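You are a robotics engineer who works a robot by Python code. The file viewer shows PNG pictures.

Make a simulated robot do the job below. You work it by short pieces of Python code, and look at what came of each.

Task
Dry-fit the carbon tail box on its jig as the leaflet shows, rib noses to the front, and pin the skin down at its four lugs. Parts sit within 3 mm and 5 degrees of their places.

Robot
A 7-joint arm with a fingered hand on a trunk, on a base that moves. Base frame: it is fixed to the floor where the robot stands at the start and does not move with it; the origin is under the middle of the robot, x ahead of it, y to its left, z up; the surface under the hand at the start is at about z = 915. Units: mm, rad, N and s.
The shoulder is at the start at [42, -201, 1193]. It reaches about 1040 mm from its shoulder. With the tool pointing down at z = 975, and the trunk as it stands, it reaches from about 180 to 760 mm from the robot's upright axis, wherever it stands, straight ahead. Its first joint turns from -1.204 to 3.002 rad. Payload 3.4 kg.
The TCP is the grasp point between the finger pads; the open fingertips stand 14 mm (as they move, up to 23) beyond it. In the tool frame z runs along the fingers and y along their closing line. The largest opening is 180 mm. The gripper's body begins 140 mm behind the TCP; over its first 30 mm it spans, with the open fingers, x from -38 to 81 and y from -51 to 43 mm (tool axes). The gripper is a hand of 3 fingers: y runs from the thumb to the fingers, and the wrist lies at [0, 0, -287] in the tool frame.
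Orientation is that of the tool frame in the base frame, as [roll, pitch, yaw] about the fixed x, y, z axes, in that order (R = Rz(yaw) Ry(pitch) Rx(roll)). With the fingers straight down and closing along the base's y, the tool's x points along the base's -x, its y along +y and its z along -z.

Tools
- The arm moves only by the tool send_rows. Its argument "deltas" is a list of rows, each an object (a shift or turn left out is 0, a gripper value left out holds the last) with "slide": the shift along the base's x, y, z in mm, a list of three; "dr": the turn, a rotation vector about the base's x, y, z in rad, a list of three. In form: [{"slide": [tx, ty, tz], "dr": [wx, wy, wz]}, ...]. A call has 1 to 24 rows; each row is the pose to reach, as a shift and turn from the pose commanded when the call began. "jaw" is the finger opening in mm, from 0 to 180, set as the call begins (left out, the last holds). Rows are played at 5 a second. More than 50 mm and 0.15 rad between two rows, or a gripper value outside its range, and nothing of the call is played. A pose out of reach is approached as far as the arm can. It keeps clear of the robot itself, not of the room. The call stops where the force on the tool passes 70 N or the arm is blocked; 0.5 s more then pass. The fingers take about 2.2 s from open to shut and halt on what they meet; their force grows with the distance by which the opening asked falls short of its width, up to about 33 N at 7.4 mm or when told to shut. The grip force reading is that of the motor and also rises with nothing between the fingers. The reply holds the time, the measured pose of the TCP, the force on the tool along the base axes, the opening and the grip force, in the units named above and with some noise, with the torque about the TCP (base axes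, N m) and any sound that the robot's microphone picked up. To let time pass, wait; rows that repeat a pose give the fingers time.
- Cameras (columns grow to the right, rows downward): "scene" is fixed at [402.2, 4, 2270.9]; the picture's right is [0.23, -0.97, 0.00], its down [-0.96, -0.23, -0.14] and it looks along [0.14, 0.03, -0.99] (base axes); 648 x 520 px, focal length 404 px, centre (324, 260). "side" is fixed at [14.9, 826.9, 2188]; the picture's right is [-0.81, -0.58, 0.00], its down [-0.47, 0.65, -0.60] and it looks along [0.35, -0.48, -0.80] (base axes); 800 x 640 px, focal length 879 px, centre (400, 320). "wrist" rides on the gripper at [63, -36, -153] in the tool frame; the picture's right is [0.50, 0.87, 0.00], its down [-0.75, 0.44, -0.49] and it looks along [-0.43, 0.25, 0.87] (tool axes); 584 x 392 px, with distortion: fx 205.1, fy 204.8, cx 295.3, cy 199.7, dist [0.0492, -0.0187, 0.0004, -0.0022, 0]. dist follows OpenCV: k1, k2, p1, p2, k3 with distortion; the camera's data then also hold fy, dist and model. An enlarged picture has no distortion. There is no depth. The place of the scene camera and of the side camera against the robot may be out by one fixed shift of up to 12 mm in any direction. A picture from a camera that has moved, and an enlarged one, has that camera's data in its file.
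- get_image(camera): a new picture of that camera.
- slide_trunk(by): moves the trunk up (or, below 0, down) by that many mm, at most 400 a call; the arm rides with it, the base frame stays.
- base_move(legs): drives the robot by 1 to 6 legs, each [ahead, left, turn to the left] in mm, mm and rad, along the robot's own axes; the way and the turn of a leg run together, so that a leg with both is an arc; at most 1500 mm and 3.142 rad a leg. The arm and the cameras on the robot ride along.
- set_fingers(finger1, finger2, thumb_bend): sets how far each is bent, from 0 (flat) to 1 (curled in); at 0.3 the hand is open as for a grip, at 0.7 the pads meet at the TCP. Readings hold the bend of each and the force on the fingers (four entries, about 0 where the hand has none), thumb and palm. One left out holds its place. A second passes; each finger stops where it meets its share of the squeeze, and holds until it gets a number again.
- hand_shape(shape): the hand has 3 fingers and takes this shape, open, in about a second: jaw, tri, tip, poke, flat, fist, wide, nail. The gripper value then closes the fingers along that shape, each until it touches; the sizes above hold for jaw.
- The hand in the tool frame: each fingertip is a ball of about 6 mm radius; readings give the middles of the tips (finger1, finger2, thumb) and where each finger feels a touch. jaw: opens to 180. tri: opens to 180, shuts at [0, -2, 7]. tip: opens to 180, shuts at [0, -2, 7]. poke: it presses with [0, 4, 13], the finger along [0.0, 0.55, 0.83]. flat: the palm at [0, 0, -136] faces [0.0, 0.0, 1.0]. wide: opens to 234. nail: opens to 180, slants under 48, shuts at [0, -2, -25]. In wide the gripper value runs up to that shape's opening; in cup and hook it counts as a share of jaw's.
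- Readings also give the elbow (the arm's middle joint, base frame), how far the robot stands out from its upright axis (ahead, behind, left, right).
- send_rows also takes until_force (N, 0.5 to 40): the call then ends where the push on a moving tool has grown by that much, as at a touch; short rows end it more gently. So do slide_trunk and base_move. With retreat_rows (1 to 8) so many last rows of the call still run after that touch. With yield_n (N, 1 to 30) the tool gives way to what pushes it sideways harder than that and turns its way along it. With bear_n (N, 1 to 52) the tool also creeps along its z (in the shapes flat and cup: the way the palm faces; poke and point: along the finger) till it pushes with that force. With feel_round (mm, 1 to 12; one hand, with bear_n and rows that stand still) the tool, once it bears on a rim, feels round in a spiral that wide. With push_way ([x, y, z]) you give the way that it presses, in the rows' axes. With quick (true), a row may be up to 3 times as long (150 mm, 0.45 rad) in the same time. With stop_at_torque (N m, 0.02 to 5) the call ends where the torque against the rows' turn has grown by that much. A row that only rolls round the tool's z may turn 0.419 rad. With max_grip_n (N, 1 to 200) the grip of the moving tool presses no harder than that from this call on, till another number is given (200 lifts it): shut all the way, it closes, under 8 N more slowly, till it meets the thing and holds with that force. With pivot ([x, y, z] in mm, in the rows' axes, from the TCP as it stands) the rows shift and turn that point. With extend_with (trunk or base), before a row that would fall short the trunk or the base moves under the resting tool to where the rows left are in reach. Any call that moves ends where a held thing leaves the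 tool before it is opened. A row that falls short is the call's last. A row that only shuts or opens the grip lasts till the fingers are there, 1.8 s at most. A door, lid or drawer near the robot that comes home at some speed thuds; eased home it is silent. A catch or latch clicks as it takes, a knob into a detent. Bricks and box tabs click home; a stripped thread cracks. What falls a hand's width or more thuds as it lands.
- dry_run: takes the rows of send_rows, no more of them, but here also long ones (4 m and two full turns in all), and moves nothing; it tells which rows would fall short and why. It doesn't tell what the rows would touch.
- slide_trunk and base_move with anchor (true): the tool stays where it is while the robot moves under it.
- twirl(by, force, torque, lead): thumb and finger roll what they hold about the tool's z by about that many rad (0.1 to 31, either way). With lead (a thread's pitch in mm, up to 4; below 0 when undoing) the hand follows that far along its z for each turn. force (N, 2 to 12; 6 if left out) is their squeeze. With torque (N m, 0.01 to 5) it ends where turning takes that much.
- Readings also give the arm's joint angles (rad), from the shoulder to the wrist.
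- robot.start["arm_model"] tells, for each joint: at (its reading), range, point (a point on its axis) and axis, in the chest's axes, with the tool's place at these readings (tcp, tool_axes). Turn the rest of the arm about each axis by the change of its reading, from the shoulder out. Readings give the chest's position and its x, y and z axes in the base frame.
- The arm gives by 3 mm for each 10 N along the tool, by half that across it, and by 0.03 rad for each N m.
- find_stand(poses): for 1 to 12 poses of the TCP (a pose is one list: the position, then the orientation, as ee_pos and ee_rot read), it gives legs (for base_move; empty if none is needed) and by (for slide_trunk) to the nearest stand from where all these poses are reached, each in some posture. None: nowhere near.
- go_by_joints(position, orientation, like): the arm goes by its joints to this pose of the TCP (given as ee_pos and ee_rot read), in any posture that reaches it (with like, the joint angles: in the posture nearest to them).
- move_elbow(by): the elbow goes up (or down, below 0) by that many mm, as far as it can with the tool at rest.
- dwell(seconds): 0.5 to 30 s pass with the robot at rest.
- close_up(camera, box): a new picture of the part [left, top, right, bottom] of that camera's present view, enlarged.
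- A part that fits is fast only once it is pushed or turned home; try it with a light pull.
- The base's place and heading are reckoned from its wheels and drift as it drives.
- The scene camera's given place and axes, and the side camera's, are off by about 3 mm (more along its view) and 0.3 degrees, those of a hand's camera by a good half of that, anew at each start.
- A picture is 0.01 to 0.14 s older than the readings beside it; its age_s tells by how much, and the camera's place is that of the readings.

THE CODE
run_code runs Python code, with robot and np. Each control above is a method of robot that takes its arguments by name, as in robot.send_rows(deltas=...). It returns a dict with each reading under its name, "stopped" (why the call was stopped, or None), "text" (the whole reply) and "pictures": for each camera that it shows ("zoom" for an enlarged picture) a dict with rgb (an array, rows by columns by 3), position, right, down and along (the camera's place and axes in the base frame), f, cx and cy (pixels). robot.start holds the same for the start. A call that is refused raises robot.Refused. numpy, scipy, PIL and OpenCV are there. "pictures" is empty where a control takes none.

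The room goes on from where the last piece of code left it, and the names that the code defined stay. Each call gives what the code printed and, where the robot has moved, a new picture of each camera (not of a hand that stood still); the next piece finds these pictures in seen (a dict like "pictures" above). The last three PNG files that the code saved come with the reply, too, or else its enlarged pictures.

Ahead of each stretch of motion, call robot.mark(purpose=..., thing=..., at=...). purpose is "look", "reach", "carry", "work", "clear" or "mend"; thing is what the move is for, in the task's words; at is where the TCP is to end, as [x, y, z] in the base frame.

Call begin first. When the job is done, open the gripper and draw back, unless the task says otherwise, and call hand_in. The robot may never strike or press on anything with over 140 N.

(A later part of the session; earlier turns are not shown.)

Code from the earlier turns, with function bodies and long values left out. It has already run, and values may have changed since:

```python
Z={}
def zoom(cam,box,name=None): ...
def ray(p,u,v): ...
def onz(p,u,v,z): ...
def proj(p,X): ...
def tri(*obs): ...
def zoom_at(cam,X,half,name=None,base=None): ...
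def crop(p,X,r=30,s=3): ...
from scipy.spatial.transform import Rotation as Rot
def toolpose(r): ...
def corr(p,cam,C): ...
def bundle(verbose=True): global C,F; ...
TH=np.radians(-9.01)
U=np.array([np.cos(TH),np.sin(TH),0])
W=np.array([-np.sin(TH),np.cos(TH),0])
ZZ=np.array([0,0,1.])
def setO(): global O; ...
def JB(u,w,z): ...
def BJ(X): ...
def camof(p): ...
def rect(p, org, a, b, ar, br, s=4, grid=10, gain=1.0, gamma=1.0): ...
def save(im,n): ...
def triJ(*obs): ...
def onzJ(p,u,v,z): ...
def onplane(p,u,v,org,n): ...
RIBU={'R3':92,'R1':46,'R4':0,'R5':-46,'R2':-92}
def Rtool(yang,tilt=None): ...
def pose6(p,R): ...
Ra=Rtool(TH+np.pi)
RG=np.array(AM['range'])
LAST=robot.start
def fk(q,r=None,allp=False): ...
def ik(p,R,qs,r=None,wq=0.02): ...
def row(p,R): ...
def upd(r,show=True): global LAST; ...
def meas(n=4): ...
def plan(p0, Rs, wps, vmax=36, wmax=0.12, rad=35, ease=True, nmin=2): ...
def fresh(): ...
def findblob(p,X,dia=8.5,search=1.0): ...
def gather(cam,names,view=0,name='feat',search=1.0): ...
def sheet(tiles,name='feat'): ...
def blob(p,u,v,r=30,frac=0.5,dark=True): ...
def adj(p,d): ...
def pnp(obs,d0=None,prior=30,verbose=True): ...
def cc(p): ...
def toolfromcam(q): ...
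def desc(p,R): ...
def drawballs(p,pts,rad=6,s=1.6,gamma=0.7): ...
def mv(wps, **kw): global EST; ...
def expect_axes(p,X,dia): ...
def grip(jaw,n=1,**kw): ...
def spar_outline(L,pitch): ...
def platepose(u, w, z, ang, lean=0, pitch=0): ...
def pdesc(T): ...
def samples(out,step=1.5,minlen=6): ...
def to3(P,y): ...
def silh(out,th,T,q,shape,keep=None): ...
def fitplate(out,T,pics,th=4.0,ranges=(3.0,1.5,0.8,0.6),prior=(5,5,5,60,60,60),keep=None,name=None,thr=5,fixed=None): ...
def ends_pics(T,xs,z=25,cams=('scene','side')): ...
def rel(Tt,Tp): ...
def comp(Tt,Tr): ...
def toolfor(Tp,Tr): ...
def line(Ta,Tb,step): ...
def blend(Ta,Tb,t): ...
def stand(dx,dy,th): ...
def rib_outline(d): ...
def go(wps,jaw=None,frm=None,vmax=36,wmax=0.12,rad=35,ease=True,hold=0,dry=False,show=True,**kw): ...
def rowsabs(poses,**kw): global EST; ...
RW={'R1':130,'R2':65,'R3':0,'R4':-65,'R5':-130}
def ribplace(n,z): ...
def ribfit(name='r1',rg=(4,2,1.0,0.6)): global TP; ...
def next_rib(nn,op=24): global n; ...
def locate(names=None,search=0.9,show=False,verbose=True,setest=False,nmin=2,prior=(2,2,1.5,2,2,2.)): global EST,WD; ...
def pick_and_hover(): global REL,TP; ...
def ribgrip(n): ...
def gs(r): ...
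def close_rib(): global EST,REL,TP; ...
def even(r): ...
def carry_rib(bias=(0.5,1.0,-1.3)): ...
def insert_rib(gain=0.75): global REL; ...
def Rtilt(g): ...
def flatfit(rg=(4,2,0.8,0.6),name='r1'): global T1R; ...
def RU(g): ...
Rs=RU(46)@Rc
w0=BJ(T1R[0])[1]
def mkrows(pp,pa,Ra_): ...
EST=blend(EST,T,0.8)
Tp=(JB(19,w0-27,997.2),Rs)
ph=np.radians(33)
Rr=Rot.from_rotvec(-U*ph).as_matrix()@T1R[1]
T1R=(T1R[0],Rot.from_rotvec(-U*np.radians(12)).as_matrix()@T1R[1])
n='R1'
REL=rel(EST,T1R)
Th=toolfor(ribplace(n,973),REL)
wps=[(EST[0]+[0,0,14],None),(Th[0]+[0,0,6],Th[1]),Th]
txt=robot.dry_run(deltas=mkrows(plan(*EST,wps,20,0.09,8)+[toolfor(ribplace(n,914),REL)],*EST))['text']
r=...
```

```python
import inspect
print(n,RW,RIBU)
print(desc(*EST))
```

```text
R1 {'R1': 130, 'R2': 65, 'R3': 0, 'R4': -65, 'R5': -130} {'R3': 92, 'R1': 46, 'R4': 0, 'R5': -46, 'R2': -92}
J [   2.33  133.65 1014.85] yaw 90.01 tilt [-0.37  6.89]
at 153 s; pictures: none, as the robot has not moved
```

```python
ok=insert_rib();print(ok)
```

```text
t 155.5 stop None | tcpJ [  3.86 140.31 984.9 ] yawJ 90.78 tilt(u,w) mrad [1.94 4.62] | F [-0.1, -0.3, -0.4] M [0.03, -0.03, -0.03] | open 2.6 gf 10.2
expect J [ -0.87 130.35 943.  ] ang -179.89  lean 0.00 pitch 0.00 deg
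J [ -0.29 130.47 943.13] ang 179.98  lean -0.39 pitch -0.04 deg n [91, 92, 168, 137] med 0.34 sd [0.12 0.11 0.2  1.64 2.62 1.2 ]
t 157.7 stop None | tcpJ [  2.5 140.6 955.6] yawJ 90.72 tilt(u,w) mrad [ 6.04 -3.52] | F [0.1, 0.7, 2.8] M [0.0, 0.01, -0.01] | open 2.6 gf 9.7
t 157.7 open 2.6 gf 9.7 tips [[4.3, 2.9, 6.6], [-3.9, 3.4, 7.2], [0.1, -8.3, 6.9]] ff [0.1, 0.0, 0.1, 0.0, 10.5, 0.0] touch [None, None, [0.3, -5.4, 7.9]] F [0.1, 0.7, 2.8]
expect J [ -0.87 130.35 912.5 ] ang -179.89  lean 0.00 pitch 0.00 deg
J [ -1.45 130.38 914.25] ang 179.86  lean 0.42 pitch -0.06 deg n [93, 93, 141, 112] med 0.36 sd [0.11 0.12 0.22 1.95 2.86 1.29]
True
at 158 s; pictures: scene, wrist, side, r1.png
```

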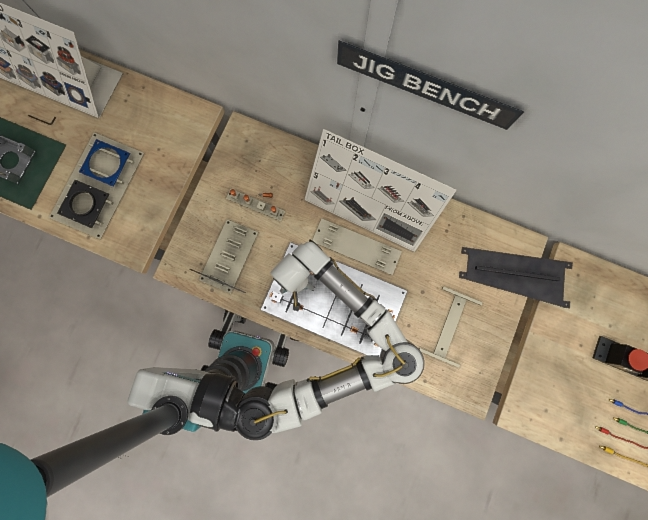

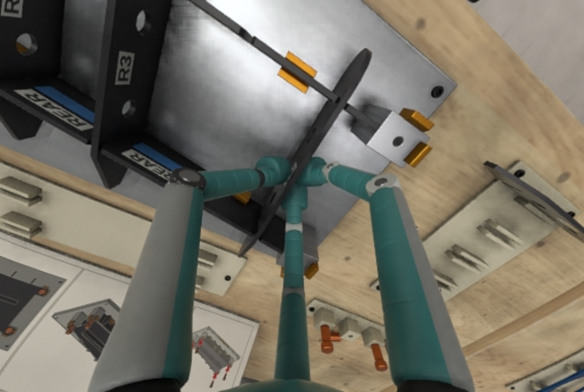

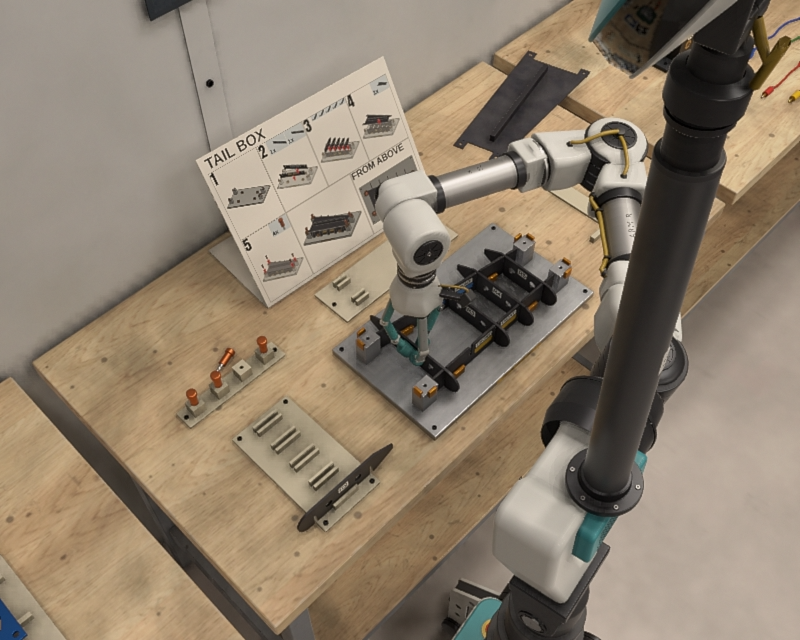

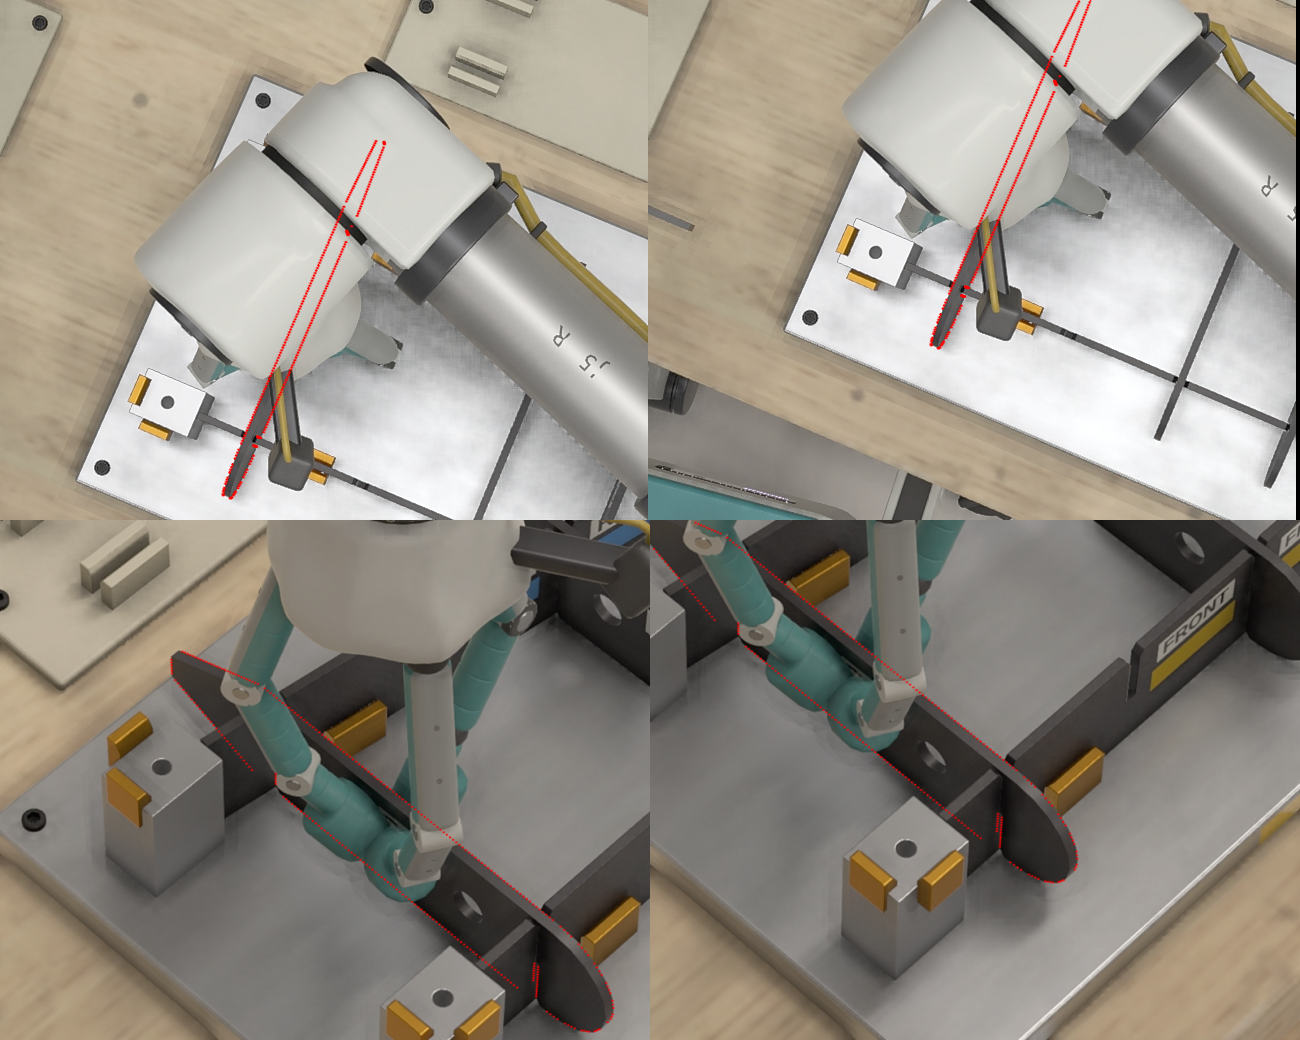

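```python
print(LAST['joints'] if 'joints' in LAST else [k for k in LAST])
Tg=ribgrip('R2');up=EST[0].copy();up[2]=1025
r=mv([(up,None),(Tg[0]+[0,0,70],Ra),Tg],rad=28,vmax=38,wmax=0.13,dry=True)
print(r['text'] if isinstance(r,dict) else r)
```

```text
['stopped', 'text', 'time', 'ee_pos', 'ee_rot', 'contact_force', 'moment', 'opening', 'gripper_force', 'shape', 'bend', 'finger forces', 'fingertips', 'touch', 'joint angles', 'elbow', "joints allow a turn about the tool's z of", 'trunk travel left (down, up)', 'robot x, y, heading', 'stands out', 'chest position', 'chest axes', 'pictures']
18 rows: every row is in reach

None
at 158 s; pictures: scene, wrist, side
```

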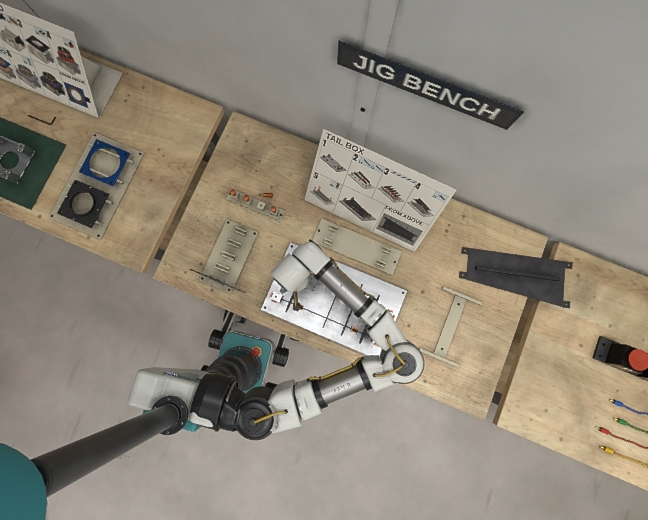

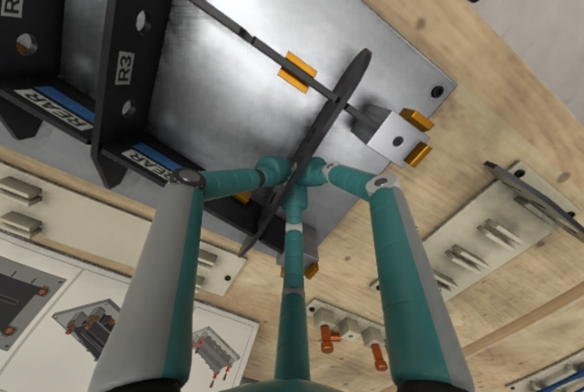

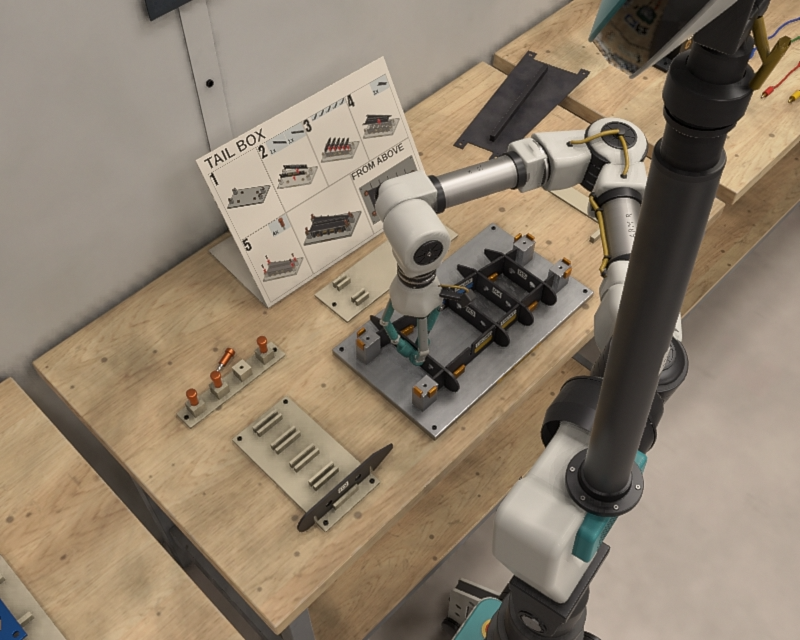

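```python
print(LAST['joint angles'],LAST["joints allow a turn about the tool's z of"])
T=next_rib('R2')
print(LAST['joint angles'])
zoom_at('side',ribgrip('R2')[0],66)
```

```text
[1.782, 1.045, -1.611, 2.122, -1.475, 1.609, 2.782] [0.175, -5.76]
t 159.0 stop None | tcpJ [  2.01 139.81 954.9 ] yawJ 90.84 tilt(u,w) mrad [ 6.05 -3.5 ] | F [0.4, -0.4, -0.2] M [-0.01, 0.01, -0.03] | open 24.8 gf 0.1
tips [[15.8, 10.1, 7.1], [-15.9, 9.3, 7.0], [0.5, -18.7, 7.1]] ff [0.1, 0.0, 0.1, 0.1, 0.0, 0.0]
[]
t 163.1 stop None | tcpJ [-96.66 391.77 952.2 ] yawJ -179.54 tilt(u,w) mrad [-6.57 -3.05] | F [-0.4, 0.1, -1.1] M [0.02, 0.01, -0.01] | open 25.2 gf 0.1
locate: too few marks ['rrRL']
[1.705, 0.281, -1.552, 1.974, -1.487, 1.585, 1.836]
at 163 s; pictures: scene, wrist, side, 823_zoom.png, 824_zoom.png, 825_zoom.png
```

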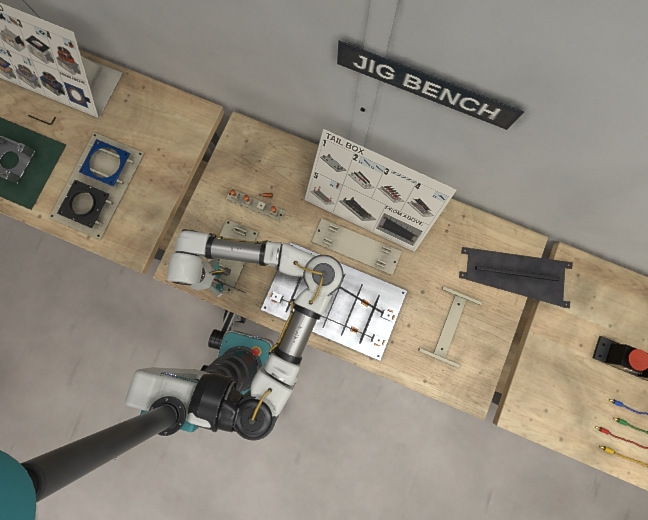

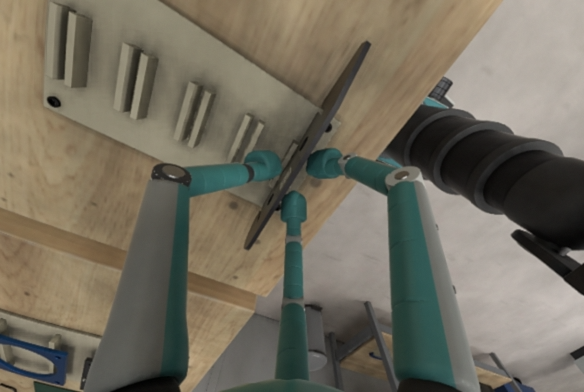

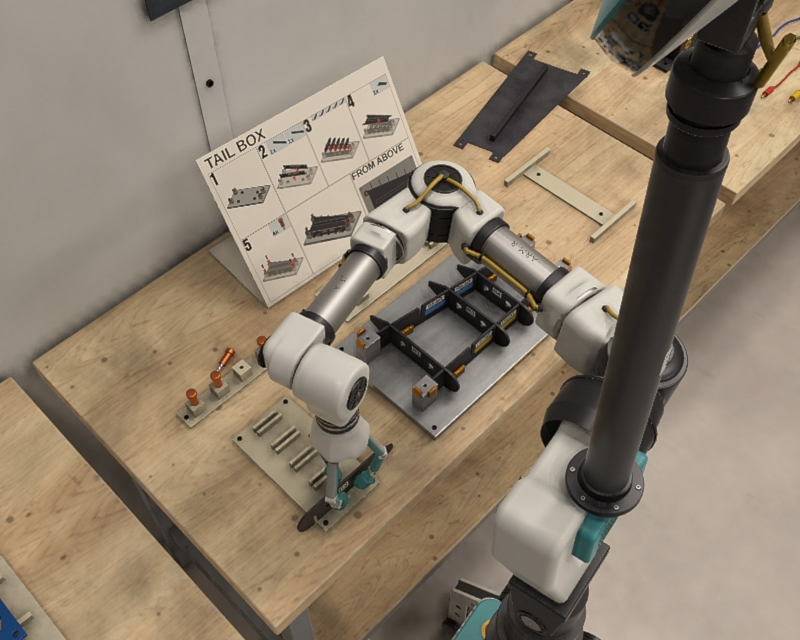

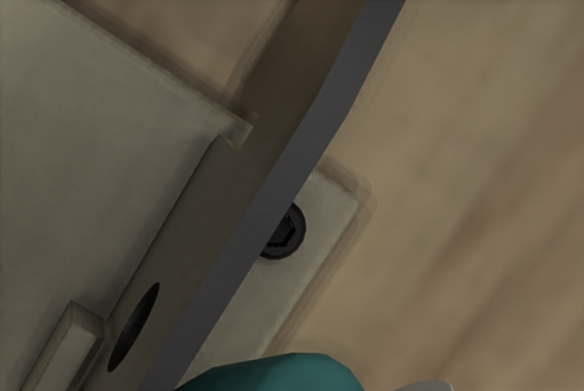

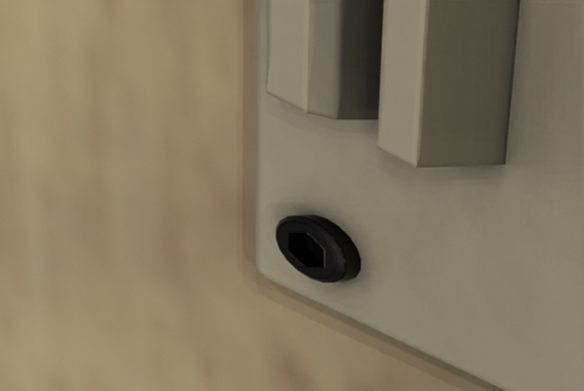

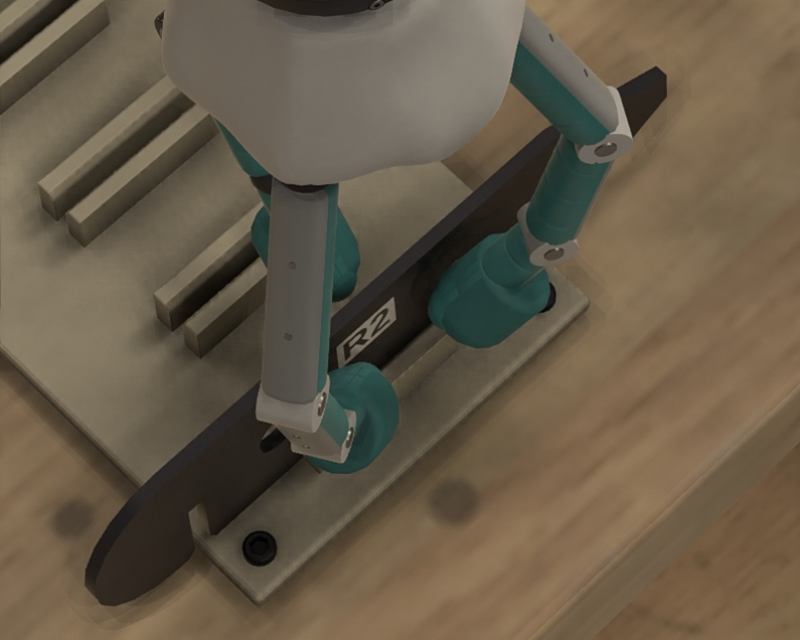

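```python
print(desc(*EST))
# use the mean of my estimate and the offset-corrected reading
p,R=toolpose(LAST);EST=blend(EST,(p-7*W-1*ZZ,R),0.5)
close_rib();print(even(LAST),REL)
```

```text
J [-95.2 386.  949. ] yaw -180.00 tilt [0. 0.]
t 164.6 open 4.4 gf 10.0 tips [[4.4, 3.0, 6.4], [-3.7, 3.6, 6.6], [0.3, -8.8, 7.3]] ff [9.7, 0.0, 0.0, 0.1, 9.9, 0.0] touch [[1.1, 0.8, 6.7], None, [0.1, -5.1, 6.5]] F [0.3, 0.2, -0.8]
J [-92.45 390.06 905.79] ang 90.03  lean -0.21 pitch -0.19 deg n [141, 184] med 0.33 sd [0.28 0.21 0.51 1.98 5.37 1.96]
True (array([-4.73, -3.64, 44.29]), array([[-1.  , -0.  ,  0.  ],
       [-0.  ,  1.  ,  0.01],
       [-0.  ,  0.01, -1.  ]]))
at 165 s; pictures: scene, wrist, side, r2.png
```

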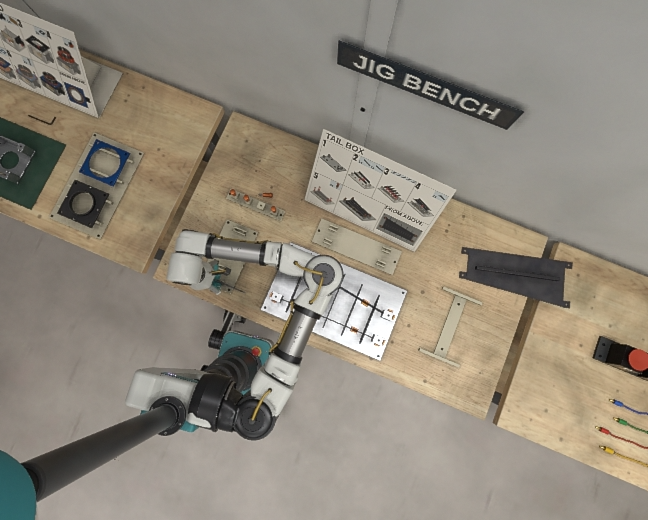

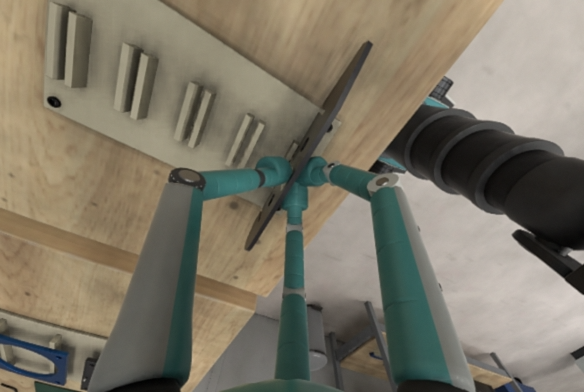

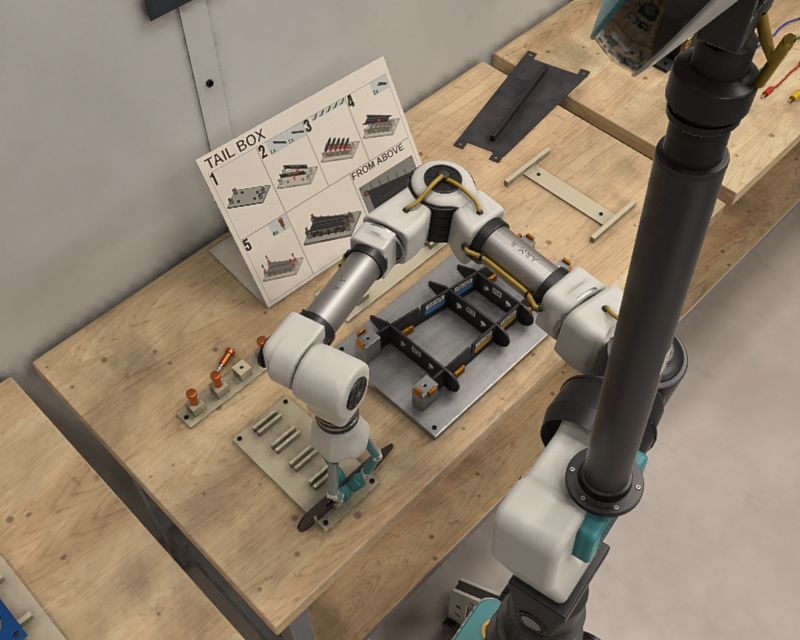

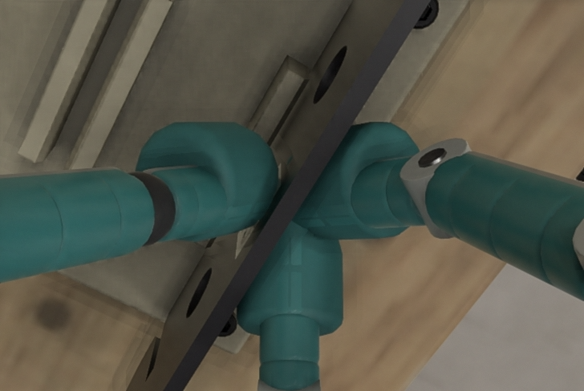

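```python
carry_rib()
```

```text
J [  -0.9    62.04 1016.34] yaw -89.69 tilt [ 4.88 -7.  ]
t 168.9 stop None | tcpJ [   0.95   69.27 1016.1 ] yawJ -89.53 tilt(u,w) mrad [  2.11 -13.58] | F [0.1, 1.0, -1.0] M [0.03, -0.03, -0.02] | open 4.3 gf 9.5
t 168.9 open 4.3 gf 9.5 tips [[4.4, 3.0, 6.4], [-3.7, 3.6, 6.6], [0.1, -8.2, 6.4]] ff [0.0, 0.0, 0.0, 0.0, 10.1, 0.1] touch [None, None, [0.8, -5.0, 6.8]] F [0.1, 1.0, -1.0]
expect J [ -5.44  65.35 972.  ] ang -179.89  lean 0.00 pitch -0.00 deg
J [ -4.63  65.   971.4 ] ang 179.60  lean 1.06 pitch -0.14 deg n [79, 80, 159, 140] med 0.34 sd [0.12 0.12 0.21 2.37 3.25 1.43]
at 169 s; pictures: scene, wrist, side, r1.png
```

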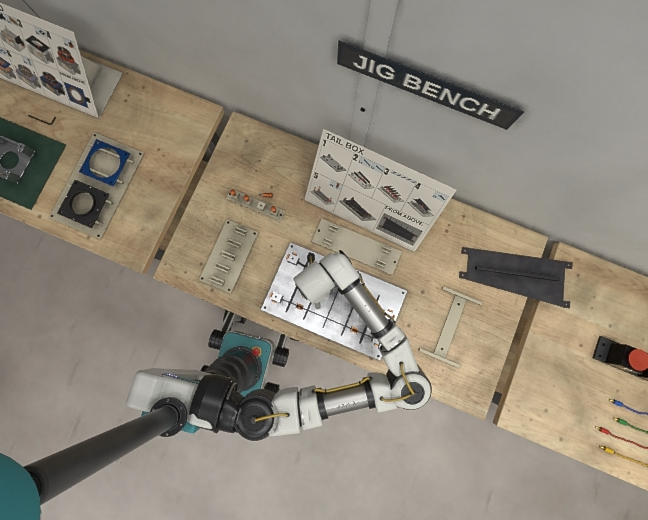

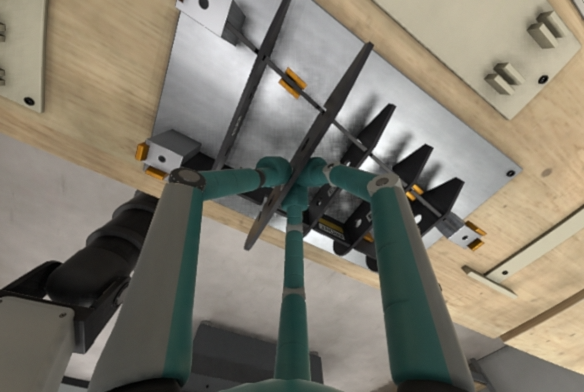

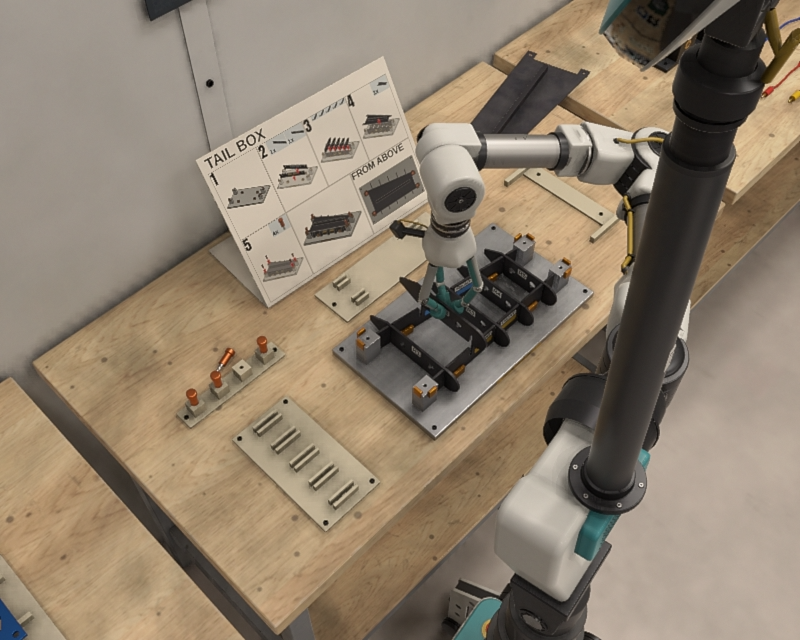

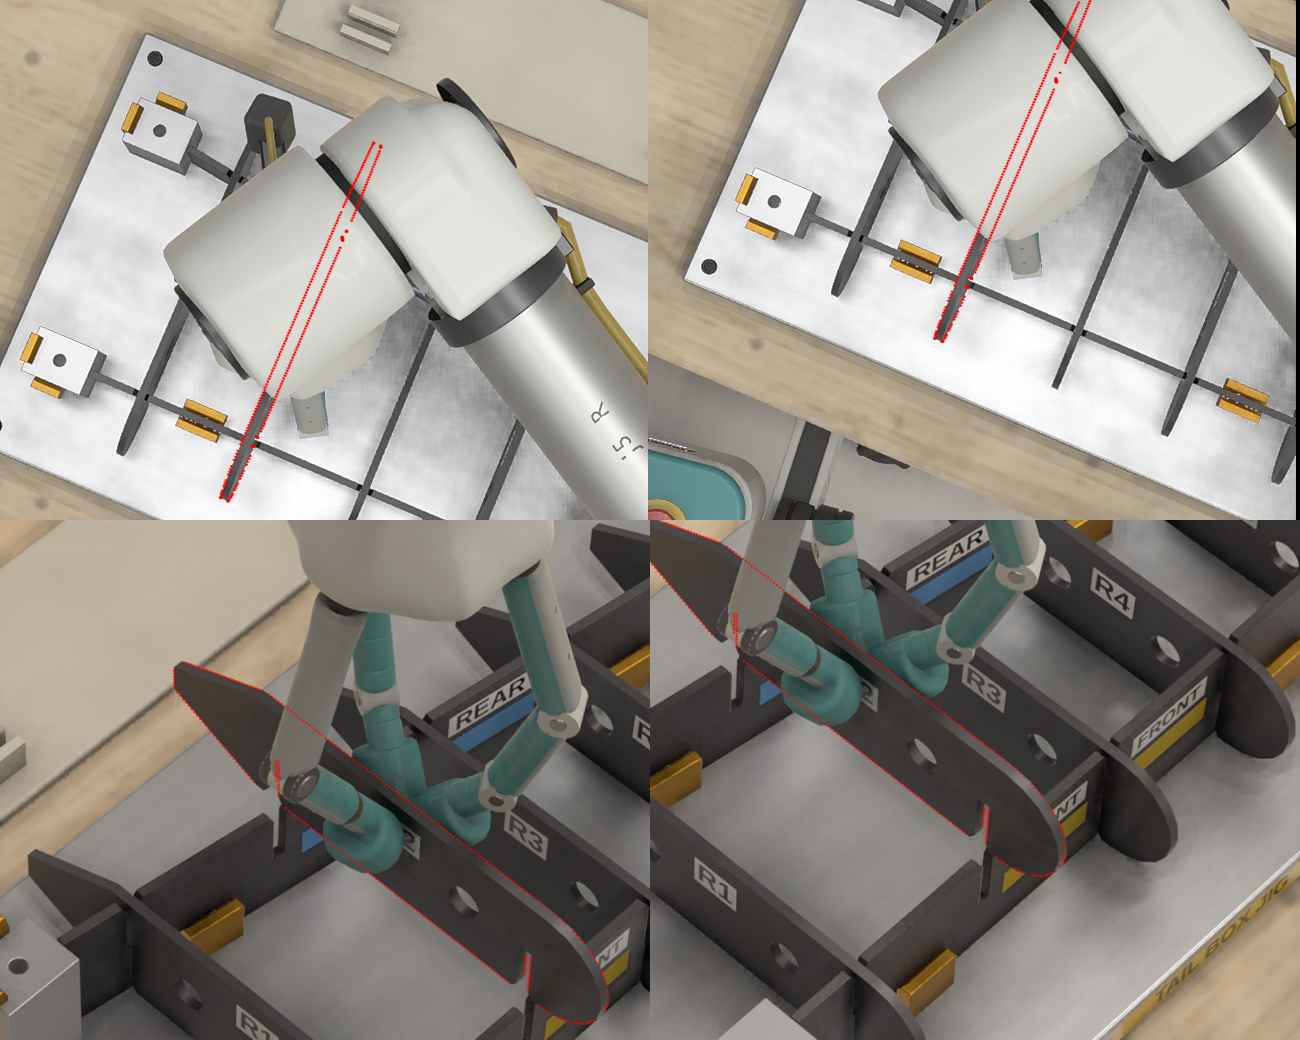

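```python
ok=insert_rib();print(ok)
```

```text
t 170.8 stop None | tcpJ [  0.69  68.32 987.9 ] yawJ -88.95 tilt(u,w) mrad [4.95 2.68] | F [-1.0, 0.2, -0.7] M [0.0, -0.02, 0.01] | open 4.3 gf 10.3
expect J [ -5.44  65.35 943.  ] ang -179.89  lean 0.00 pitch -0.00 deg
J [ -4.88  64.9  942.59] ang -179.66  lean 0.15 pitch -0.17 deg n [82, 75, 177, 160] med 0.4 sd [0.13 0.12 0.21 1.86 2.43 1.22]
t 172.8 stop None | tcpJ [ -1.02  70.18 959.7 ] yawJ -89.01 tilt(u,w) mrad [-1.17  9.57] | F [-0.4, -0.5, 3.9] M [0.01, 0.0, 0.01] | open 4.4 gf 10.3
t 172.8 open 4.4 gf 10.3 tips [[4.4, 3.0, 6.4], [-3.7, 3.6, 6.6], [0.1, -8.2, 6.4]] ff [0.0, 0.0, 0.0, 0.1, 10.5, 0.0] touch [None, None, [0.0, -4.8, 5.5]] F [-0.4, -0.5, 3.9]
expect J [ -5.44  65.35 912.5 ] ang -179.89  lean 0.00 pitch -0.00 deg
J [ -5.66  65.33 914.35] ang 179.99  lean -0.04 pitch -0.03 deg n [86, 88, 163, 148] med 0.35 sd [0.11 0.1  0.19 1.75 2.46 1.32]
True
at 173 s; pictures: scene, wrist, side, r1.png
```

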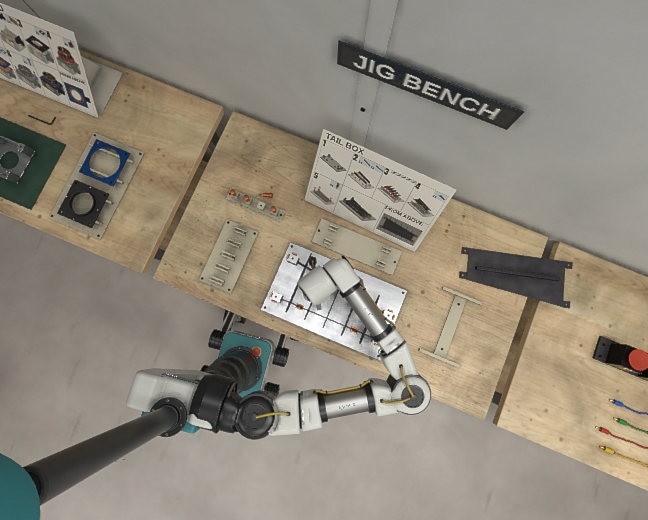

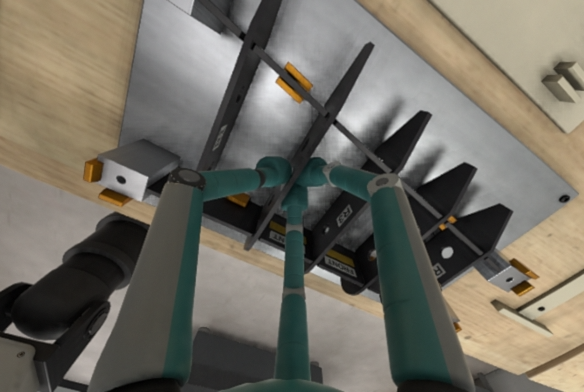

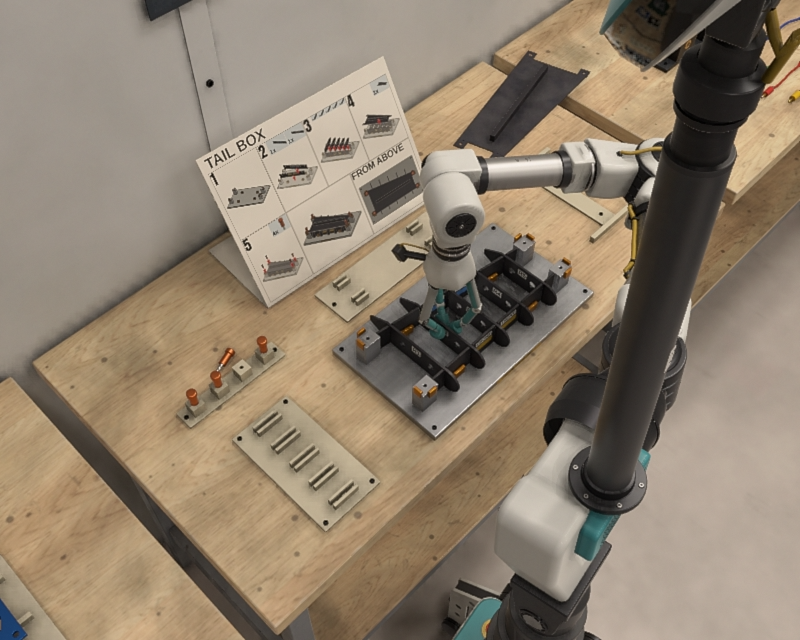

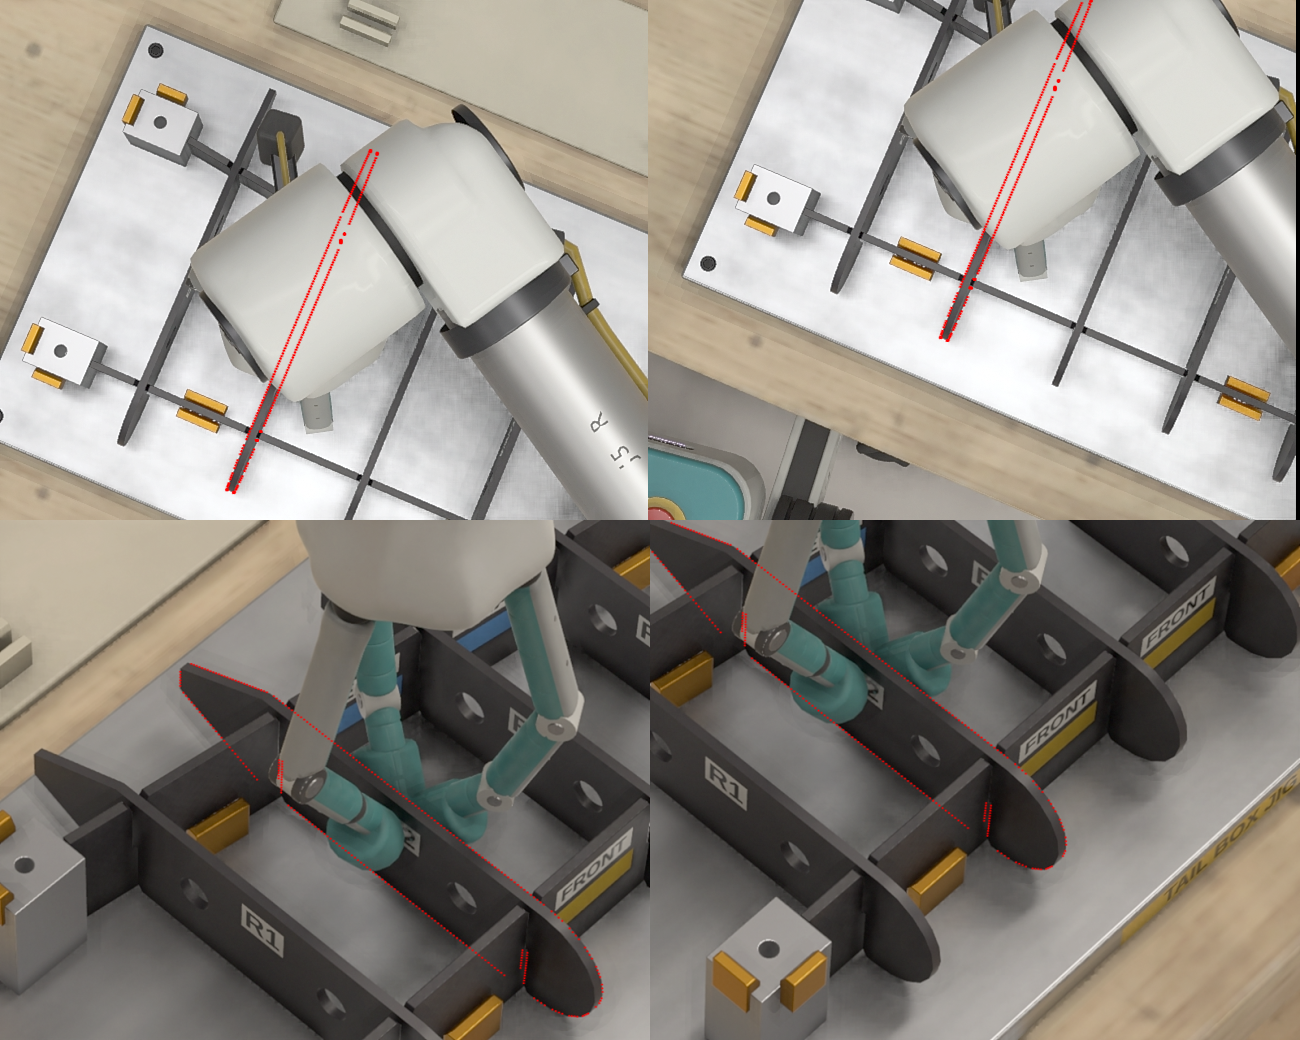

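```python
zoom('scene',[450,215,582,321],'sk_scene')
zoom('side',[440,40,600,168],'sk_side')
zoom('side',[290,70,450,250],'leaf')
```

```text
at 173 s; pictures: sk_scene.png, sk_side.png, leaf.png
```

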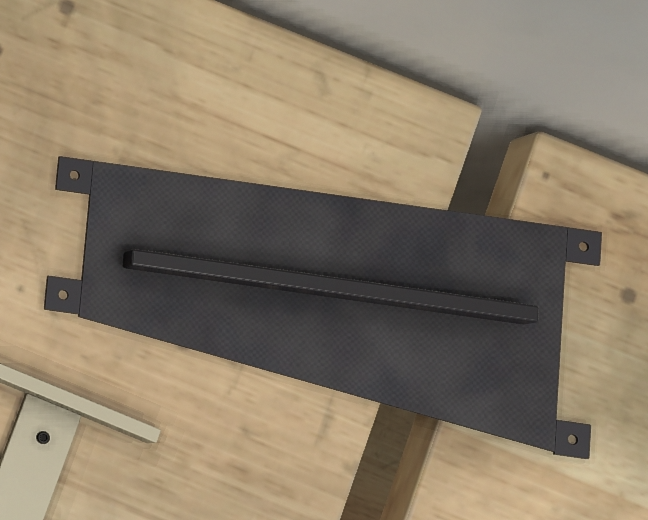

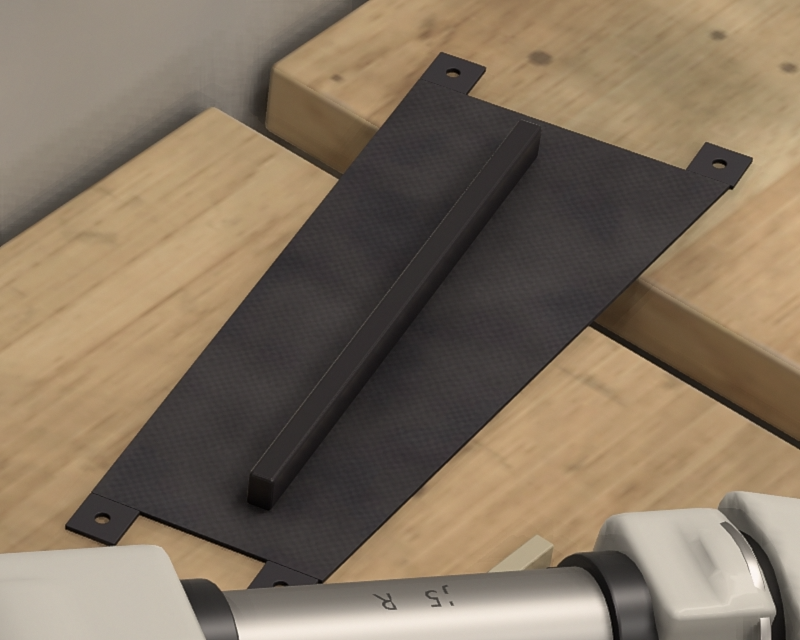

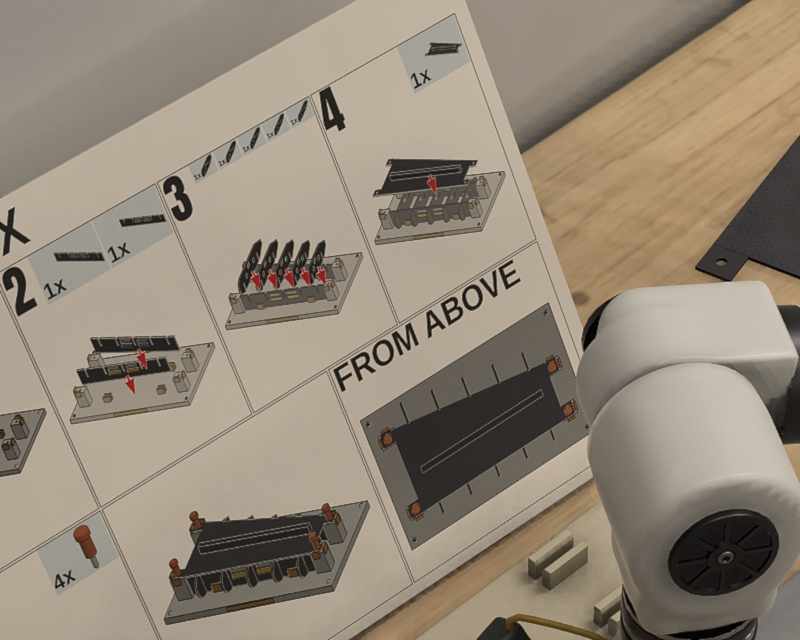

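```python
HOLES=np.array([[-65,178],[-65,-178],[70,178],[20,-178.]])  # FL FR RL RR
ps=Z['sk_scene'];pd=Z['sk_side']
obsS=[(583,246),(74,175),(572,439),(63,295)];obsD=[(453,72),(102,518),(719,163),None]
for a,b in zip(obsS,obsD):
    if b: print(triJ((ps,*a),(pd,*b)))
Hm=np.array([[420.1,-691.6],[330.1,-348.4],[289.7,-725.9],[247.9,-369.9]])
def fit2d(A,B):
    a=A-A.mean(0);b=B-B.mean(0);th=np.arctan2((a[:,0]*b[:,1]-a[:,1]*b[:,0]).sum(),(a*b).sum())
    R=np.array([[np.cos(th),-np.sin(th)],[np.sin(th),np.cos(th)]]);t=B.mean(0)-R@A.mean(0);return th,t,A@R.T+t-B
th,t,e=fit2d(HOLES,Hm);print(np.degrees(th),t,e)
SK0=platepose(t[0],t[1],899.6,th)
x_,y_=SK0[1][:,0],SK0[1][:,1]
ims=[]
for p in (ps,pd):
    for z in (3,):
        ims.append(rect(p,SK0[0]+z*ZZ,y_,x_,(205,-205),(100,-95),s=3,grid=10,gamma=0.6))
save(np.vstack(ims),'a')
ims=[]
for p in (ps,pd):
    ims.append(rect(p,SK0[0]+20*ZZ,y_,x_,(160,-160),(15,-35),s=4,grid=5,gamma=0.5))
save(np.vstack(ims),'b')
```

```text
(array([ 420.9 , -692.37,  902.63]), [0.09, 0.09])
(array([ 330.78, -348.61,  901.94]), [0.06, 0.06])
(array([ 290.51, -726.65,  902.58]), [0.02, 0.02])
-165.30590837247914 [ 312.28 -536.49] [[ 0.2  -0.58]
 [-0.1   0.58]
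 [ 0.02 -0.52]
 [-0.12  0.52]]
at 173 s; pictures: a.png, b.png
```

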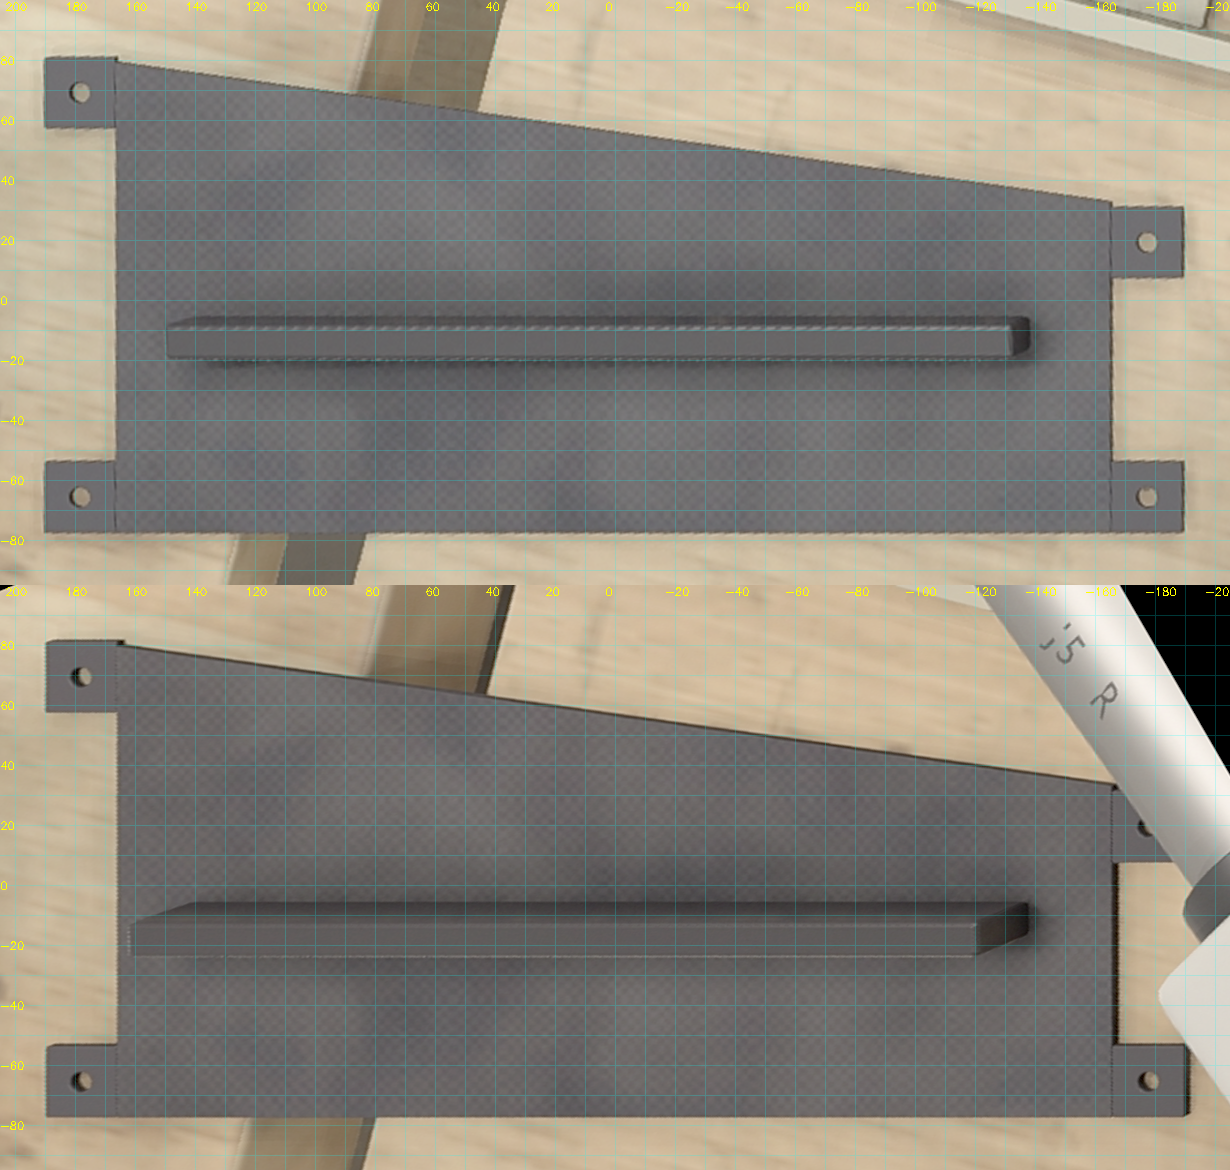

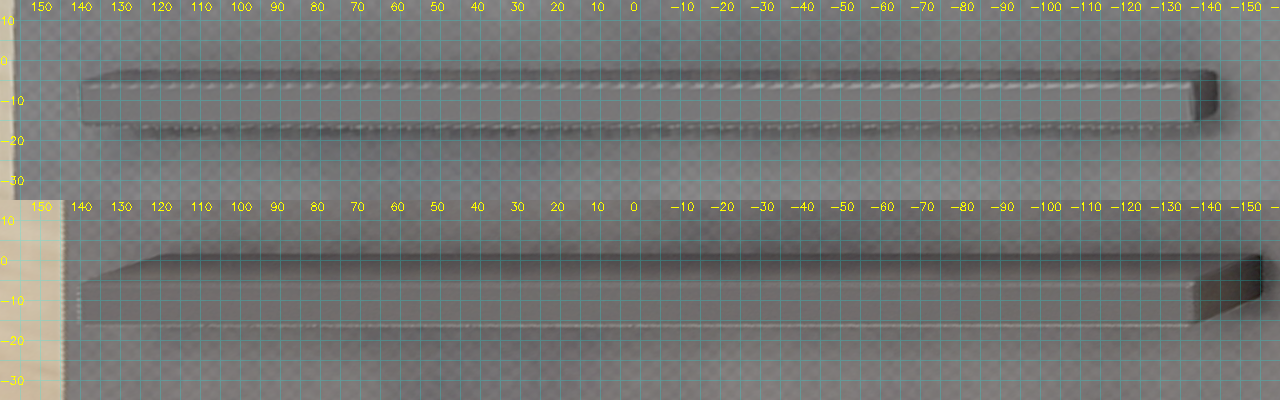

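```python
print(LAST['text'])
print(RG)
bx,by,bh=LAST['robot x, y, heading']
print('base J',BJ(np.array([bx,by,0])),'heading J',np.degrees(bh-TH))
am=robot.start['arm_model'];print(am)
```

```text
time: 172.8
ee_pos: [476.5, 56.0, 959.7]
ee_rot: [-3.132, 0.001, -0.14]
contact_force: [-0.4, -0.5, 3.9]
moment: [0.01, 0.0, 0.01]
opening: 4.4
gripper_force: 10.3
shape: jaw
bend: [0.7, 0.7, 0.68]
finger forces: [0.0, 0.0, 0.0, 0.1, 10.5, 0.0]
fingertips: [[4.4, 3.0, 6.4], [-3.7, 3.6, 6.6], [0.1, -8.2, 6.4]]
touch: [-, -, [0.0, -4.8, 5.5]]
joint angles: [1.525, 1.253, -1.33, 2.14, -1.524, 1.7, -0.552]
elbow: [276.2, -234.5, 1197.6]
joints allow a turn about the tool's z of: [3.491, -2.443]
trunk travel left (down, up): [-313.0, 229.0]
robot x, y, heading: [87.1, 323.9, -0.011]
stands out: [489.0, 268.0, 254.0, 639.0]
chest position: [112.5, 318.1, 1208.3]
chest axes: [[0.998, -0.006, -0.0624], [0.0063, 1.0, 0.0051], [0.0623, -0.0055, 0.998]]
[[-1.15  2.97]
 [-0.4   2.57]
 [-2.57  2.57]
 [ 0.03  2.51]
 [-2.86  2.86]
 [-2.01  2.01]
 [-3.    3.  ]]
base J [-427.57  273.79    0.  ] heading J 8.379746425356092
{'at': [2.07747, 0.24766, -1.31179, 1.40516, -1.18543, 1.97728, 2.86409], 'range': [[-1.15192, 2.96706], [-0.40143, 2.56563], [-2.56563, 2.56563], [0.03491, 2.51327], [-2.86234, 2.86234], [-2.00713, 2.00713], [-3.00197, 3.00197]], 'point': [[15.8, -123.3, 0.7], [15.8, -198.2, 0.8], [113.5, -226.4, 55.5], [344.0, -262.1, 194.0], [395.4, -174.2, 253.9], [385.0, 57.7, 348.1], [389.3, 57.5, 293.2]], 'axis': [[-0.0002, -1.0, 0.0023], [0.4882, -0.0021, -0.8727], [0.846, -0.2442, 0.4739], [-0.5268, -0.2464, 0.8135], [0.2203, 0.8848, 0.4107], [-0.9587, 0.2739, -0.0759], [0.0779, -0.0036, -0.997]], 'slides': [False, False, False, False, False, False, False], 'tcp': [407.3, 56.6, 61.7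], 'tool_axes': [[-0.997, 0.0, -0.0779], [0.0003, 1.0, -0.0036], [0.0779, -0.0036, -0.997]]}
at 173 s; pictures: none, as the robot has not moved
```

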